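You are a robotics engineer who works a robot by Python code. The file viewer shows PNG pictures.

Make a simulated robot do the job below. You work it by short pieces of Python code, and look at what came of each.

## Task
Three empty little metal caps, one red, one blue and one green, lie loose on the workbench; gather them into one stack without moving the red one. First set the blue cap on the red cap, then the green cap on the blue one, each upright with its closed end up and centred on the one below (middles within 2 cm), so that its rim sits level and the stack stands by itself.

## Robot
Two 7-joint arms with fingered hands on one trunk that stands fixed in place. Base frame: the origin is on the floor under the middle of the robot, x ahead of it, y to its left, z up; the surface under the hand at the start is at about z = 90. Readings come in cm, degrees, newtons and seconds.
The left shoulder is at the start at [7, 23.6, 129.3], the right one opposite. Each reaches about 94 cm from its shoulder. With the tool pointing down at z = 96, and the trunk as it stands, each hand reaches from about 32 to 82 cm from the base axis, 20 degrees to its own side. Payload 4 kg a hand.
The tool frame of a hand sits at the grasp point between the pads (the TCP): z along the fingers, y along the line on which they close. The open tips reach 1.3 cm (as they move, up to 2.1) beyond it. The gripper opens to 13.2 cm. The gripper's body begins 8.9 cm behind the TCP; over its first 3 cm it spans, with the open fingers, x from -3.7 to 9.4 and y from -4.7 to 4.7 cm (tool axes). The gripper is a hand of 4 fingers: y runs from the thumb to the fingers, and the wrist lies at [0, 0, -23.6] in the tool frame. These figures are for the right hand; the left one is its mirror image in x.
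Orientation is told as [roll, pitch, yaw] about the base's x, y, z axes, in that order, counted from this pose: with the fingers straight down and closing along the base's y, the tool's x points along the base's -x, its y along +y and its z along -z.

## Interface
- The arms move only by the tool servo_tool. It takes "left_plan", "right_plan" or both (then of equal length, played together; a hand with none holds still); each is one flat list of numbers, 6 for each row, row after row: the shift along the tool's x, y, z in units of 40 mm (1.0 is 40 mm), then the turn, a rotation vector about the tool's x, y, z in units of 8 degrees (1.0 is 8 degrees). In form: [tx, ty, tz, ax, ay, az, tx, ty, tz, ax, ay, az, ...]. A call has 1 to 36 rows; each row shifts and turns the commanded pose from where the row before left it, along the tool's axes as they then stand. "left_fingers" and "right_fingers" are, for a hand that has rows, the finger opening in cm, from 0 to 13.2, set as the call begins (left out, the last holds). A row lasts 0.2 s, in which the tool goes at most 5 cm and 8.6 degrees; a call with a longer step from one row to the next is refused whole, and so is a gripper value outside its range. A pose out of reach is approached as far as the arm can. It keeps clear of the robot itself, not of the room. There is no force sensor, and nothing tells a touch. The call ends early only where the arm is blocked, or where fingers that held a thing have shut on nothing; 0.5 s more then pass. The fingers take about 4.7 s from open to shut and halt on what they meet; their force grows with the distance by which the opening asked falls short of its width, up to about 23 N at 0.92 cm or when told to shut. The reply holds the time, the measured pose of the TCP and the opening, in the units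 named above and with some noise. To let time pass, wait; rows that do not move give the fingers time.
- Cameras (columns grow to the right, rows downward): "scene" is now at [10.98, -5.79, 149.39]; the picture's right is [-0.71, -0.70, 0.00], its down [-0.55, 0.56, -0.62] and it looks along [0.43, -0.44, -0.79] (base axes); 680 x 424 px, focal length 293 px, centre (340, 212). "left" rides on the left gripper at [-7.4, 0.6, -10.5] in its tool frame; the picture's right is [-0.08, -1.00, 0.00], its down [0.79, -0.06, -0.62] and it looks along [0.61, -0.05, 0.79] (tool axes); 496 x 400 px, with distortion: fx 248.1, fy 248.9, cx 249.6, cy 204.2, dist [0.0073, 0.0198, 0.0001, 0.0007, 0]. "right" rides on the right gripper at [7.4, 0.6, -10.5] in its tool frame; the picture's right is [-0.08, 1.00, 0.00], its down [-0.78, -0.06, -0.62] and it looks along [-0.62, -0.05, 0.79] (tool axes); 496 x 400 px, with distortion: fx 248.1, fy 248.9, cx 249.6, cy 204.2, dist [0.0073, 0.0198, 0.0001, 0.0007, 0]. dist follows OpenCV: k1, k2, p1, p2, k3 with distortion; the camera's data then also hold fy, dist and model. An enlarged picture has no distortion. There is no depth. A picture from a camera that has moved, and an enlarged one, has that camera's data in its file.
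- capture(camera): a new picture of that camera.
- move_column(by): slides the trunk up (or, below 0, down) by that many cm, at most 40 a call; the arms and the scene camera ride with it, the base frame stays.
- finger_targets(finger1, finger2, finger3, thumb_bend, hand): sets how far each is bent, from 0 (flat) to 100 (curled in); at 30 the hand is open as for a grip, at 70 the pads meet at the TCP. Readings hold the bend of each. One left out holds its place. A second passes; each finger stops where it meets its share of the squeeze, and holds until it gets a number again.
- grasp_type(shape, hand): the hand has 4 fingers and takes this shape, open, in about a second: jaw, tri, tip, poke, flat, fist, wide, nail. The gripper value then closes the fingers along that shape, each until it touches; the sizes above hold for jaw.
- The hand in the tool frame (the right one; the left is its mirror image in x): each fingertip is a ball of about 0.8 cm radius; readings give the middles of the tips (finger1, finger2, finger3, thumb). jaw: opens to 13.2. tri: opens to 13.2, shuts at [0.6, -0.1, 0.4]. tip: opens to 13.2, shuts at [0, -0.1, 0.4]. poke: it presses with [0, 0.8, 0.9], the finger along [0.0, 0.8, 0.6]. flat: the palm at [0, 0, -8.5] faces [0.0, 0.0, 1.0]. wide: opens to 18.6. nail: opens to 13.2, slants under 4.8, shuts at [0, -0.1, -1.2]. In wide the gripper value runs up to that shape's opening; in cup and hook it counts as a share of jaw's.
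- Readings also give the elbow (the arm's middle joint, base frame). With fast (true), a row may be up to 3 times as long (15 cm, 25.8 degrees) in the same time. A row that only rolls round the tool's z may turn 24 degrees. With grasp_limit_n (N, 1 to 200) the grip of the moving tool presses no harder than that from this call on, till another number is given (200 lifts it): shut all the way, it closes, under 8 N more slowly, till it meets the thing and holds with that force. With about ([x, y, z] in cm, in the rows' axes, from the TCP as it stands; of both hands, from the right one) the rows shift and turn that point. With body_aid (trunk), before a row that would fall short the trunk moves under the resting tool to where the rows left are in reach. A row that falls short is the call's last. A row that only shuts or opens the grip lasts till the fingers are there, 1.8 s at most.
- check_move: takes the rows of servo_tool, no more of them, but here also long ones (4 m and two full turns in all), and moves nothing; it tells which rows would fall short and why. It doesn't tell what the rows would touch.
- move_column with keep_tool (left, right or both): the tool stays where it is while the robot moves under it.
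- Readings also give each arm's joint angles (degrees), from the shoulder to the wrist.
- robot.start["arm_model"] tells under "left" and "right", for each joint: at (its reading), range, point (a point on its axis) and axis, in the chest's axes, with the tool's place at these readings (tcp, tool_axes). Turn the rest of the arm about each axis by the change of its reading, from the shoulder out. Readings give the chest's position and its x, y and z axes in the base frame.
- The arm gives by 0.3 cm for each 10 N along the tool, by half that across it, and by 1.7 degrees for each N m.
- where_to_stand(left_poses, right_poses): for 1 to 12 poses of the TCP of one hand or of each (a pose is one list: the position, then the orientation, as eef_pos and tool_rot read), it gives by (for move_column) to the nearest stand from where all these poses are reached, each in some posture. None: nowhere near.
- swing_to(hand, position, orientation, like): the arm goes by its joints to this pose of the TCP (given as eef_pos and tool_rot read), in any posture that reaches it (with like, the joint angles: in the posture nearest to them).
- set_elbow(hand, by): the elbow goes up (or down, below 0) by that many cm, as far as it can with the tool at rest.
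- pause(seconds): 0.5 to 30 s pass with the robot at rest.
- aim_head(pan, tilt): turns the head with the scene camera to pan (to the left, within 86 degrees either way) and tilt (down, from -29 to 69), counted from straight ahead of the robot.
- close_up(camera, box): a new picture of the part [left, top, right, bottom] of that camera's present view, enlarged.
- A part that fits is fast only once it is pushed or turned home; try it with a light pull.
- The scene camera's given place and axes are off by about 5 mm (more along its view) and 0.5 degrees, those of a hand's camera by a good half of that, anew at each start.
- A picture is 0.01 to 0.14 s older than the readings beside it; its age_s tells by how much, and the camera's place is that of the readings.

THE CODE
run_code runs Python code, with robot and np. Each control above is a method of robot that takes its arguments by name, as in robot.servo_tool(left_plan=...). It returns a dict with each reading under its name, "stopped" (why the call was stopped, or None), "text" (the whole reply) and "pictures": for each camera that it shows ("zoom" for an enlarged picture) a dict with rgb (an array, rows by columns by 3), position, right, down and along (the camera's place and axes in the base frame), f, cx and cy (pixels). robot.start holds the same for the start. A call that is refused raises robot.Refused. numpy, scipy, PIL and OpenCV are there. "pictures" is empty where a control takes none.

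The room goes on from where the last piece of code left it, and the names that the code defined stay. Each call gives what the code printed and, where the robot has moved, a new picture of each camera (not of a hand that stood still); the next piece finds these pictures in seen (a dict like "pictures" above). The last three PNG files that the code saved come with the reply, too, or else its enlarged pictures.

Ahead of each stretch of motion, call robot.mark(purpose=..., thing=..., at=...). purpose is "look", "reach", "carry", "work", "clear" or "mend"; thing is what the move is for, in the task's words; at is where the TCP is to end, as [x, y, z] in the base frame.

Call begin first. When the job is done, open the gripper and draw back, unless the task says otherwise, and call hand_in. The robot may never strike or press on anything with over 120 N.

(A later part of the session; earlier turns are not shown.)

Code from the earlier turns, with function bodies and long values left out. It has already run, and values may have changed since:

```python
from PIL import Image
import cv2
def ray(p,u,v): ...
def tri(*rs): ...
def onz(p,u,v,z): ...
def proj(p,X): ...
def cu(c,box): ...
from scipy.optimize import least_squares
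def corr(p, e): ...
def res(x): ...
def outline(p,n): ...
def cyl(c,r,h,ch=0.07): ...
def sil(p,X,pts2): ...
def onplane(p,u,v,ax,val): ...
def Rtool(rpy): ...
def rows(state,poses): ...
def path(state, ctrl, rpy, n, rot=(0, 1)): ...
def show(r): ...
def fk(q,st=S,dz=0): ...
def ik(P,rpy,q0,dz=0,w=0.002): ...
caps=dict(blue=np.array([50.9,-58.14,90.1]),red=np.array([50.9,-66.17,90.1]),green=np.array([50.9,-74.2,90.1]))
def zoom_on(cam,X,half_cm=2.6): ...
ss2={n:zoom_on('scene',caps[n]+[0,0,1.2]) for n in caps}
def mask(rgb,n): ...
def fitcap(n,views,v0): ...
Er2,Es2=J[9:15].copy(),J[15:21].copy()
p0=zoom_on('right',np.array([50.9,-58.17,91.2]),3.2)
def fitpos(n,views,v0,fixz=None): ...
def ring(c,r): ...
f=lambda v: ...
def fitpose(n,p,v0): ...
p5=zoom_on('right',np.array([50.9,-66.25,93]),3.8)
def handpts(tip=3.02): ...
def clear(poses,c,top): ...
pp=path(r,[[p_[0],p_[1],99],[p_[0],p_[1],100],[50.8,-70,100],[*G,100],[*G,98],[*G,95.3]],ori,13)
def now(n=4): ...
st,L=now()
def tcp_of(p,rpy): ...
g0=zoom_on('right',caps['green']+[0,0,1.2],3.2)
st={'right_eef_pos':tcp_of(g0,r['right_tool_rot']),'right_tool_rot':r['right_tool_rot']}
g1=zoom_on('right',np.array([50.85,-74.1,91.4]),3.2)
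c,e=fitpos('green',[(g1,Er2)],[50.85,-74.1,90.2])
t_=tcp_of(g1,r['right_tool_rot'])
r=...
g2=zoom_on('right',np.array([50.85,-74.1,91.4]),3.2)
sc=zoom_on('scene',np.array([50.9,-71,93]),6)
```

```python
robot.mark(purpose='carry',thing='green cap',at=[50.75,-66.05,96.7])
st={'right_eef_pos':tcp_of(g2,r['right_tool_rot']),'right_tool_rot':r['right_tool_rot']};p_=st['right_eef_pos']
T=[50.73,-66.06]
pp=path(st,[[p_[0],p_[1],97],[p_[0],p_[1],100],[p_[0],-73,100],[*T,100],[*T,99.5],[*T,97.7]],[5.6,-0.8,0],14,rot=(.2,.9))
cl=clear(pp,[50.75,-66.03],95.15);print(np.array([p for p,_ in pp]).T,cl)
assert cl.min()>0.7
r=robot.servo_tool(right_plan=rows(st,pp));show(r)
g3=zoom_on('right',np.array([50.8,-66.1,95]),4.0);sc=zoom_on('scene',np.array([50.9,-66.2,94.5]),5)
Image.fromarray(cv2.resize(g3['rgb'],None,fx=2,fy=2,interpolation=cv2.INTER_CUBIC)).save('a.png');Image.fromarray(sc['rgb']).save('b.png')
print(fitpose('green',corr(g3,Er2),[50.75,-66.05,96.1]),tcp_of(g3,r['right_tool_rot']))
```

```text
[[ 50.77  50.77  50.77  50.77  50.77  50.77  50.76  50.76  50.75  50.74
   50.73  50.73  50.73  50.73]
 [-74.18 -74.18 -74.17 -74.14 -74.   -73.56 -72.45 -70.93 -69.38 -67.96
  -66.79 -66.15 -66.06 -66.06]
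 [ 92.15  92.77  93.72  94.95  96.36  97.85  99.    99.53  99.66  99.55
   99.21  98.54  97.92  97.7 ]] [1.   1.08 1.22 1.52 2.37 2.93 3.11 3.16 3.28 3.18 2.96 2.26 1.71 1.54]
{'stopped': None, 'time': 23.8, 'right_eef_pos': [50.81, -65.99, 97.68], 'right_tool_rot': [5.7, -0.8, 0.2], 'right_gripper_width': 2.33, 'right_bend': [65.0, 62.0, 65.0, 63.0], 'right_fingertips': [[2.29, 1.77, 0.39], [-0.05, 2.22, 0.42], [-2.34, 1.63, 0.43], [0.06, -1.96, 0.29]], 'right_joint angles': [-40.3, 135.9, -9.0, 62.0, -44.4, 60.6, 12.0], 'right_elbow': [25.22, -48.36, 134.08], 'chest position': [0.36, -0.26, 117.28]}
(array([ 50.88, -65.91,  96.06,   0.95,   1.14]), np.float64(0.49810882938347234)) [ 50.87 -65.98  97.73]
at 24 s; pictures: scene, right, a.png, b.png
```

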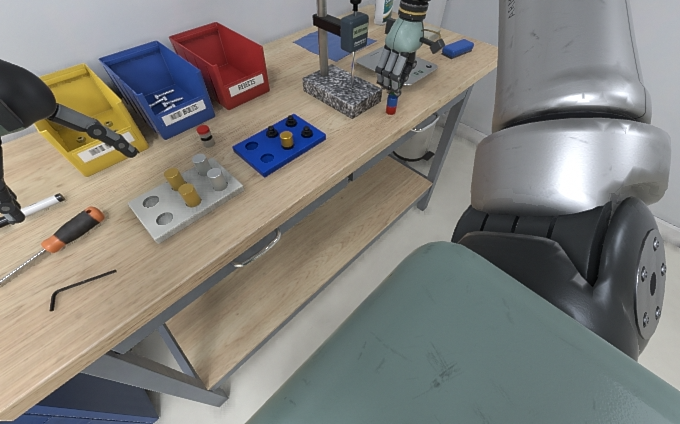

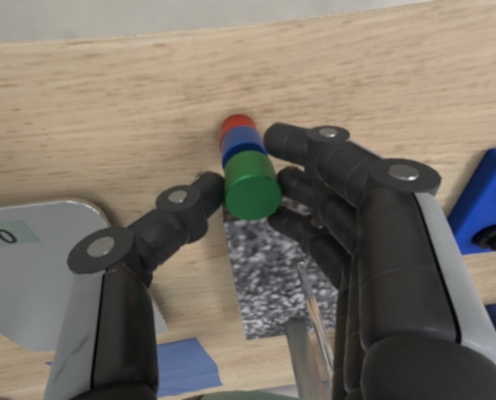

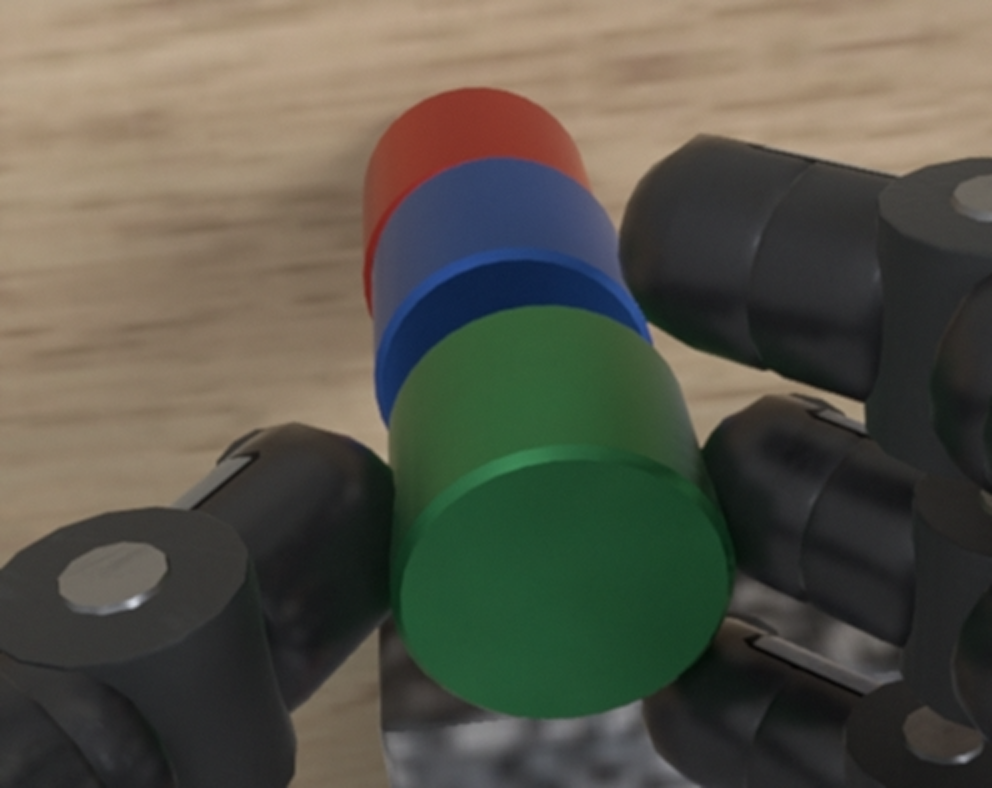

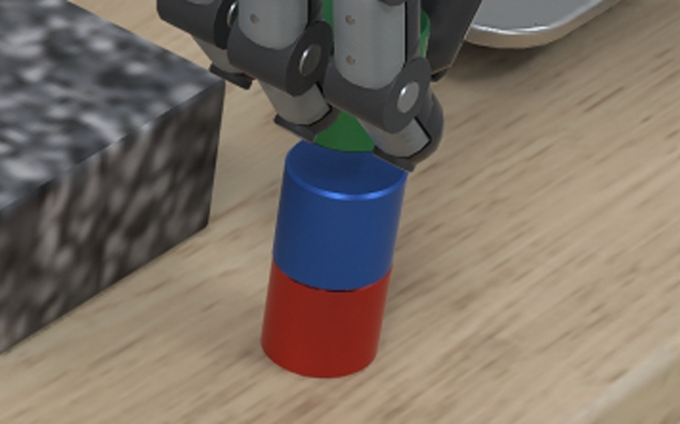

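```python
G3=corr(g3,Er2)
bp=np.array([[375,380],[373,330],[373,270],[385,228],[415,189],[455,165],[498,157],[540,164],[585,190],[610,222],[650,335]])/2
bt=np.array([[386,365],[400,325],[435,286],[480,264],[520,259],[570,270],[610,294]])/2
f=lambda v:np.r_[sil(G3,cyl(v,1.41,2.4),bp),sil(G3,ring(v+[0,0,2.4],1.33),bt)]
o=least_squares(f,np.array([50.8,-66.1,92.7]));print('blue',o.x,o.fun);cb=o.x
rp=np.array([[364,275],[363,200],[372,157],[400,117],[440,93],[480,87],[520,95],[555,118],[580,155]])/2
o=least_squares(lambda v:sil(G3,cyl(v,1.41,2.4),rp),np.array([50.8,-66.1,90.3]));print('red',o.x,o.fun)
print('green',fitpos('green',[(g3,Er2)],[50.8,-66,96]))
```

```text
blue [ 50.83 -66.02  92.58] [ 0.07  0.31 -0.29 -0.51 -0.11  0.4   0.52  0.09  0.07  0.36  0.36 -0.56
 -0.08  0.42  0.56  0.15 -1.1  -1.05]
red [ 50.82 -66.1   90.29] [ 0.33  0.04 -0.44 -0.21  0.12  0.12  0.21 -0.03 -0.17]
green (array([ 50.88, -65.93,  96.09]), np.float64(0.7509388863114358))
at 24 s; pictures: none, as the robot has not moved
```

```python
robot.mark(purpose='carry',thing='green cap',at=[50.78,-66.1,96.7])
st={'right_eef_pos':tcp_of(g3,r['right_tool_rot']),'right_tool_rot':r['right_tool_rot']};p_=st['right_eef_pos']
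T=p_+[-0.08,-0.13,-1.02]
r=robot.servo_tool(right_plan=rows(st,path(st,[T+[0,0,.6],T],[5.1,-1.4,0.2],4,rot=(0,.8))));show(r)
g4=zoom_on('right',np.array([50.8,-66.1,95]),4.0);sc=zoom_on('scene',np.array([50.9,-66.2,94.5]),4)
Image.fromarray(cv2.resize(g4['rgb'],None,fx=2,fy=2,interpolation=cv2.INTER_CUBIC)).save('a.png');Image.fromarray(sc['rgb']).save('b.png')
print(fitpose('green',corr(g4,Er2),[50.75,-66.05,95.1]),tcp_of(g4,r['right_tool_rot']))
```

```text
{'stopped': None, 'time': 24.9, 'right_eef_pos': [50.72, -66.21, 96.66], 'right_tool_rot': [5.1, -1.2, 0.2], 'right_gripper_width': 2.33, 'right_bend': [65.0, 62.0, 65.0, 63.0], 'right_fingertips': [[2.29, 1.77, 0.39], [-0.05, 2.22, 0.42], [-2.34, 1.63, 0.43], [0.06, -1.96, 0.29]], 'right_joint angles': [-40.2, 134.8, -8.4, 63.1, -43.9, 58.3, 12.3], 'right_elbow': [24.86, -48.62, 133.78], 'chest position': [0.36, -0.26, 117.27]}
(array([ 50.76, -66.1 ,  94.98,   0.27,  -0.33]), np.float64(0.5053898515603805)) [ 50.68 -66.17  96.6 ]
at 25 s; pictures: scene, right, a.png, b.png
```

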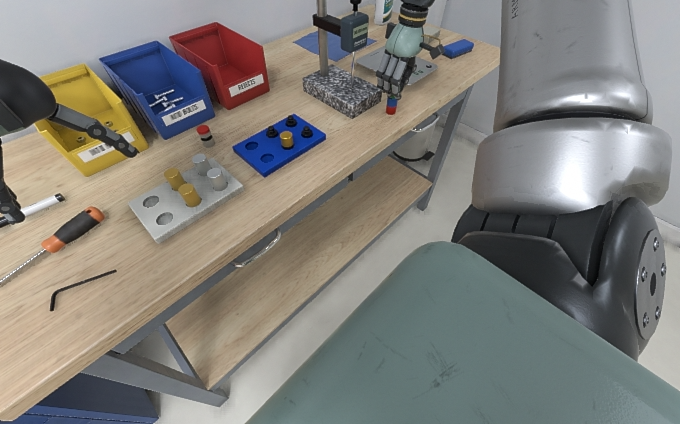

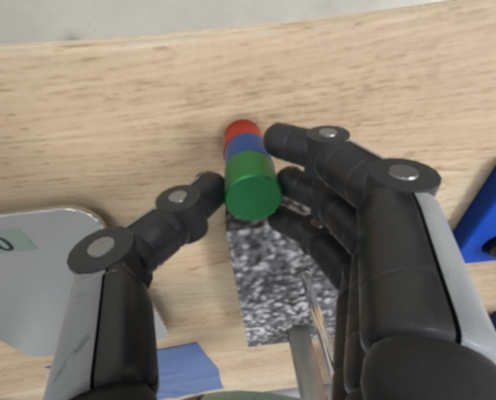

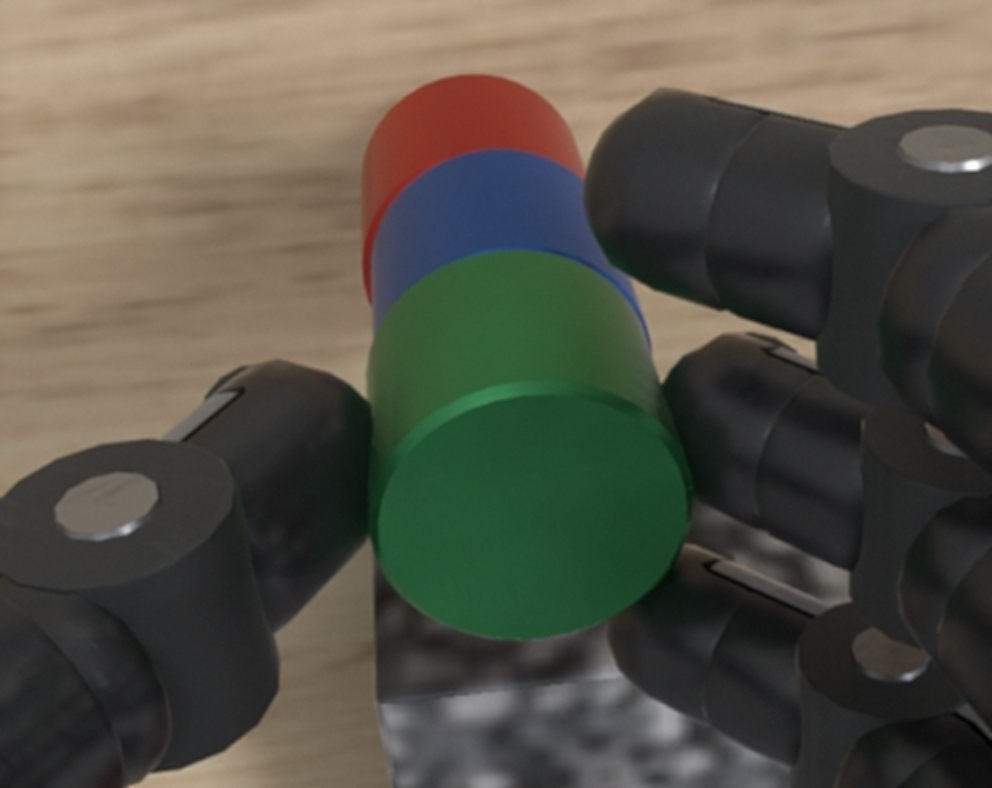

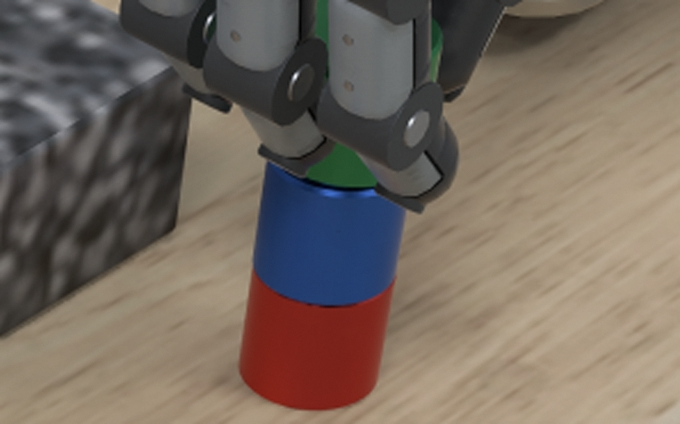

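```python
robot.mark(purpose='clear',thing='green cap',at=[46,-65,108])
r=robot.servo_tool(right_plan=[0]*6,right_fingers=4.8);show(r)
assert r['right_gripper_width']>4.2
p_=r['right_eef_pos']
r=robot.servo_tool(right_plan=rows(r,path(r,[[p_[0],p_[1],102],[p_[0],p_[1],105],[46,-65,108]],[0,0,0],11,rot=(.3,1))),right_fingers=11);show(r)
e1=zoom_on('right',np.array([50.8,-66.1,94]),4.5);e2=zoom_on('scene',np.array([50.9,-66.2,93.7]),5)
Image.fromarray(e1['rgb']).save('a.png');Image.fromarray(e2['rgb']).save('b.png')
print('green',fitpose('green',corr(e1,Er2),[50.75,-66.05,95.1]))
E2=corr(e2,Es2)
for nm,p in [('before',ss2['red']),('after',e2)]:
    ol=outline(p,'red');lowp=ol[ol[:,1]>np.percentile(ol[:,1],60)]
    print('red',nm,least_squares(lambda v:sil(corr(p,Es2),cyl([*v,90],1.41,2.4),lowp),[50.9,-66.2],loss='cauchy').x)
```

```text
{'stopped': None, 'time': 26.5, 'right_eef_pos': [50.71, -66.2, 96.69], 'right_tool_rot': [5.1, -1.2, 0.2], 'right_gripper_width': 4.77, 'right_bend': [56.0, 56.0, 56.0, 55.0], 'right_fingertips': [[2.25, 3.18, 0.5], [-0.01, 3.22, 0.47], [-2.28, 3.18, 0.51], [-0.05, -3.37, 0.27]], 'right_joint angles': [-40.2, 134.8, -8.5, 63.1, -43.9, 58.3, 12.3], 'right_elbow': [24.86, -48.62, 133.78], 'chest position': [0.35, -0.25, 117.28]}
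{'stopped': None, 'time': 29.1, 'right_eef_pos': [45.86, -64.91, 108.04], 'right_tool_rot': [0.0, -0.1, -0.3], 'right_gripper_width': 10.98, 'right_bend': [37.0, 37.0, 37.0, 37.0], 'right_fingertips': [[2.29, 6.25, 0.63], [0.06, 6.28, 0.54], [-2.3, 6.32, 0.69], [0.05, -6.46, 0.35]], 'right_joint angles': [-22.7, 142.2, -15.5, 72.2, -57.6, 58.4, 4.8], 'right_elbow': [20.28, -45.67, 140.95], 'chest position': [0.32, -0.23, 117.23]}
green (array([ 50.71, -65.93,  94.9 ,  -0.32,  -1.03]), np.float64(0.3119340447645982))
red before [ 50.89 -66.24]
red after [ 50.89 -66.26]
at 29 s; pictures: scene, right, a.png, b.png
```

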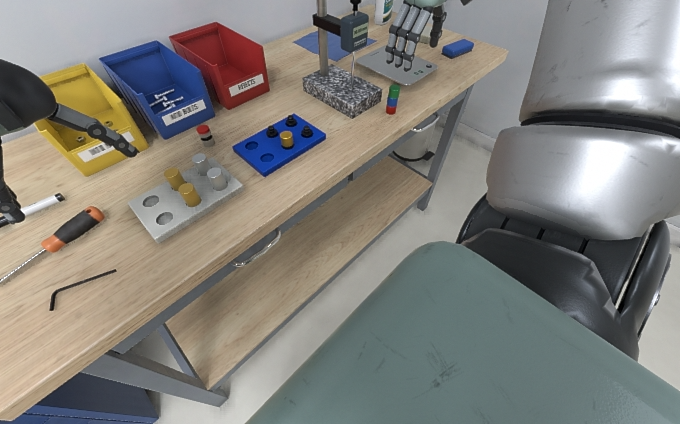

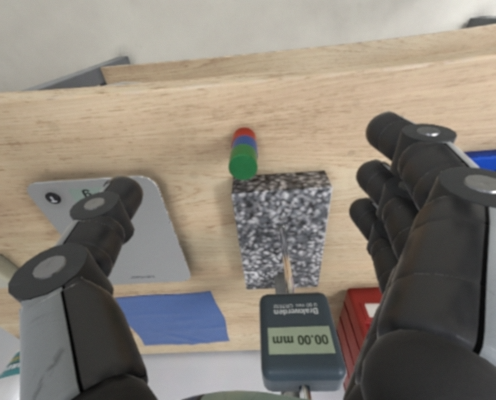

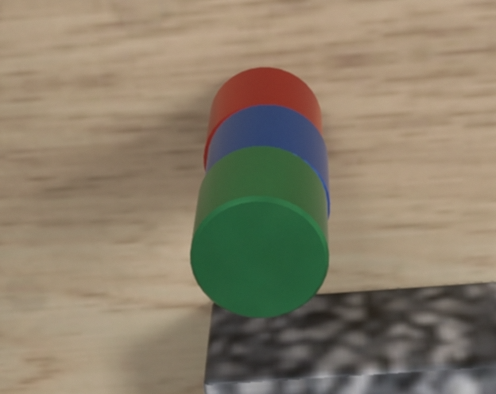

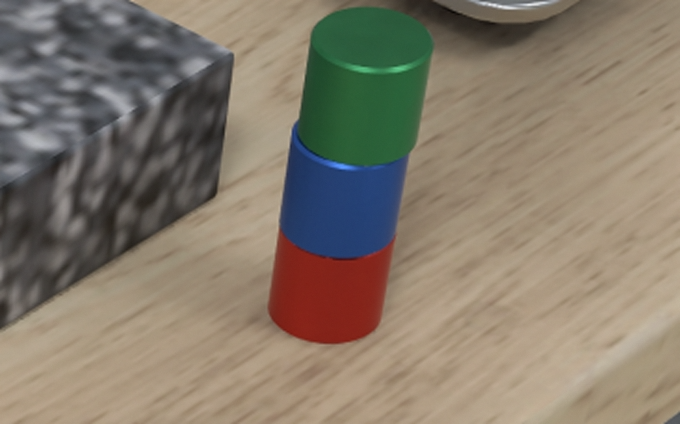

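Request:
hand_in()

```text
Handed in.
```

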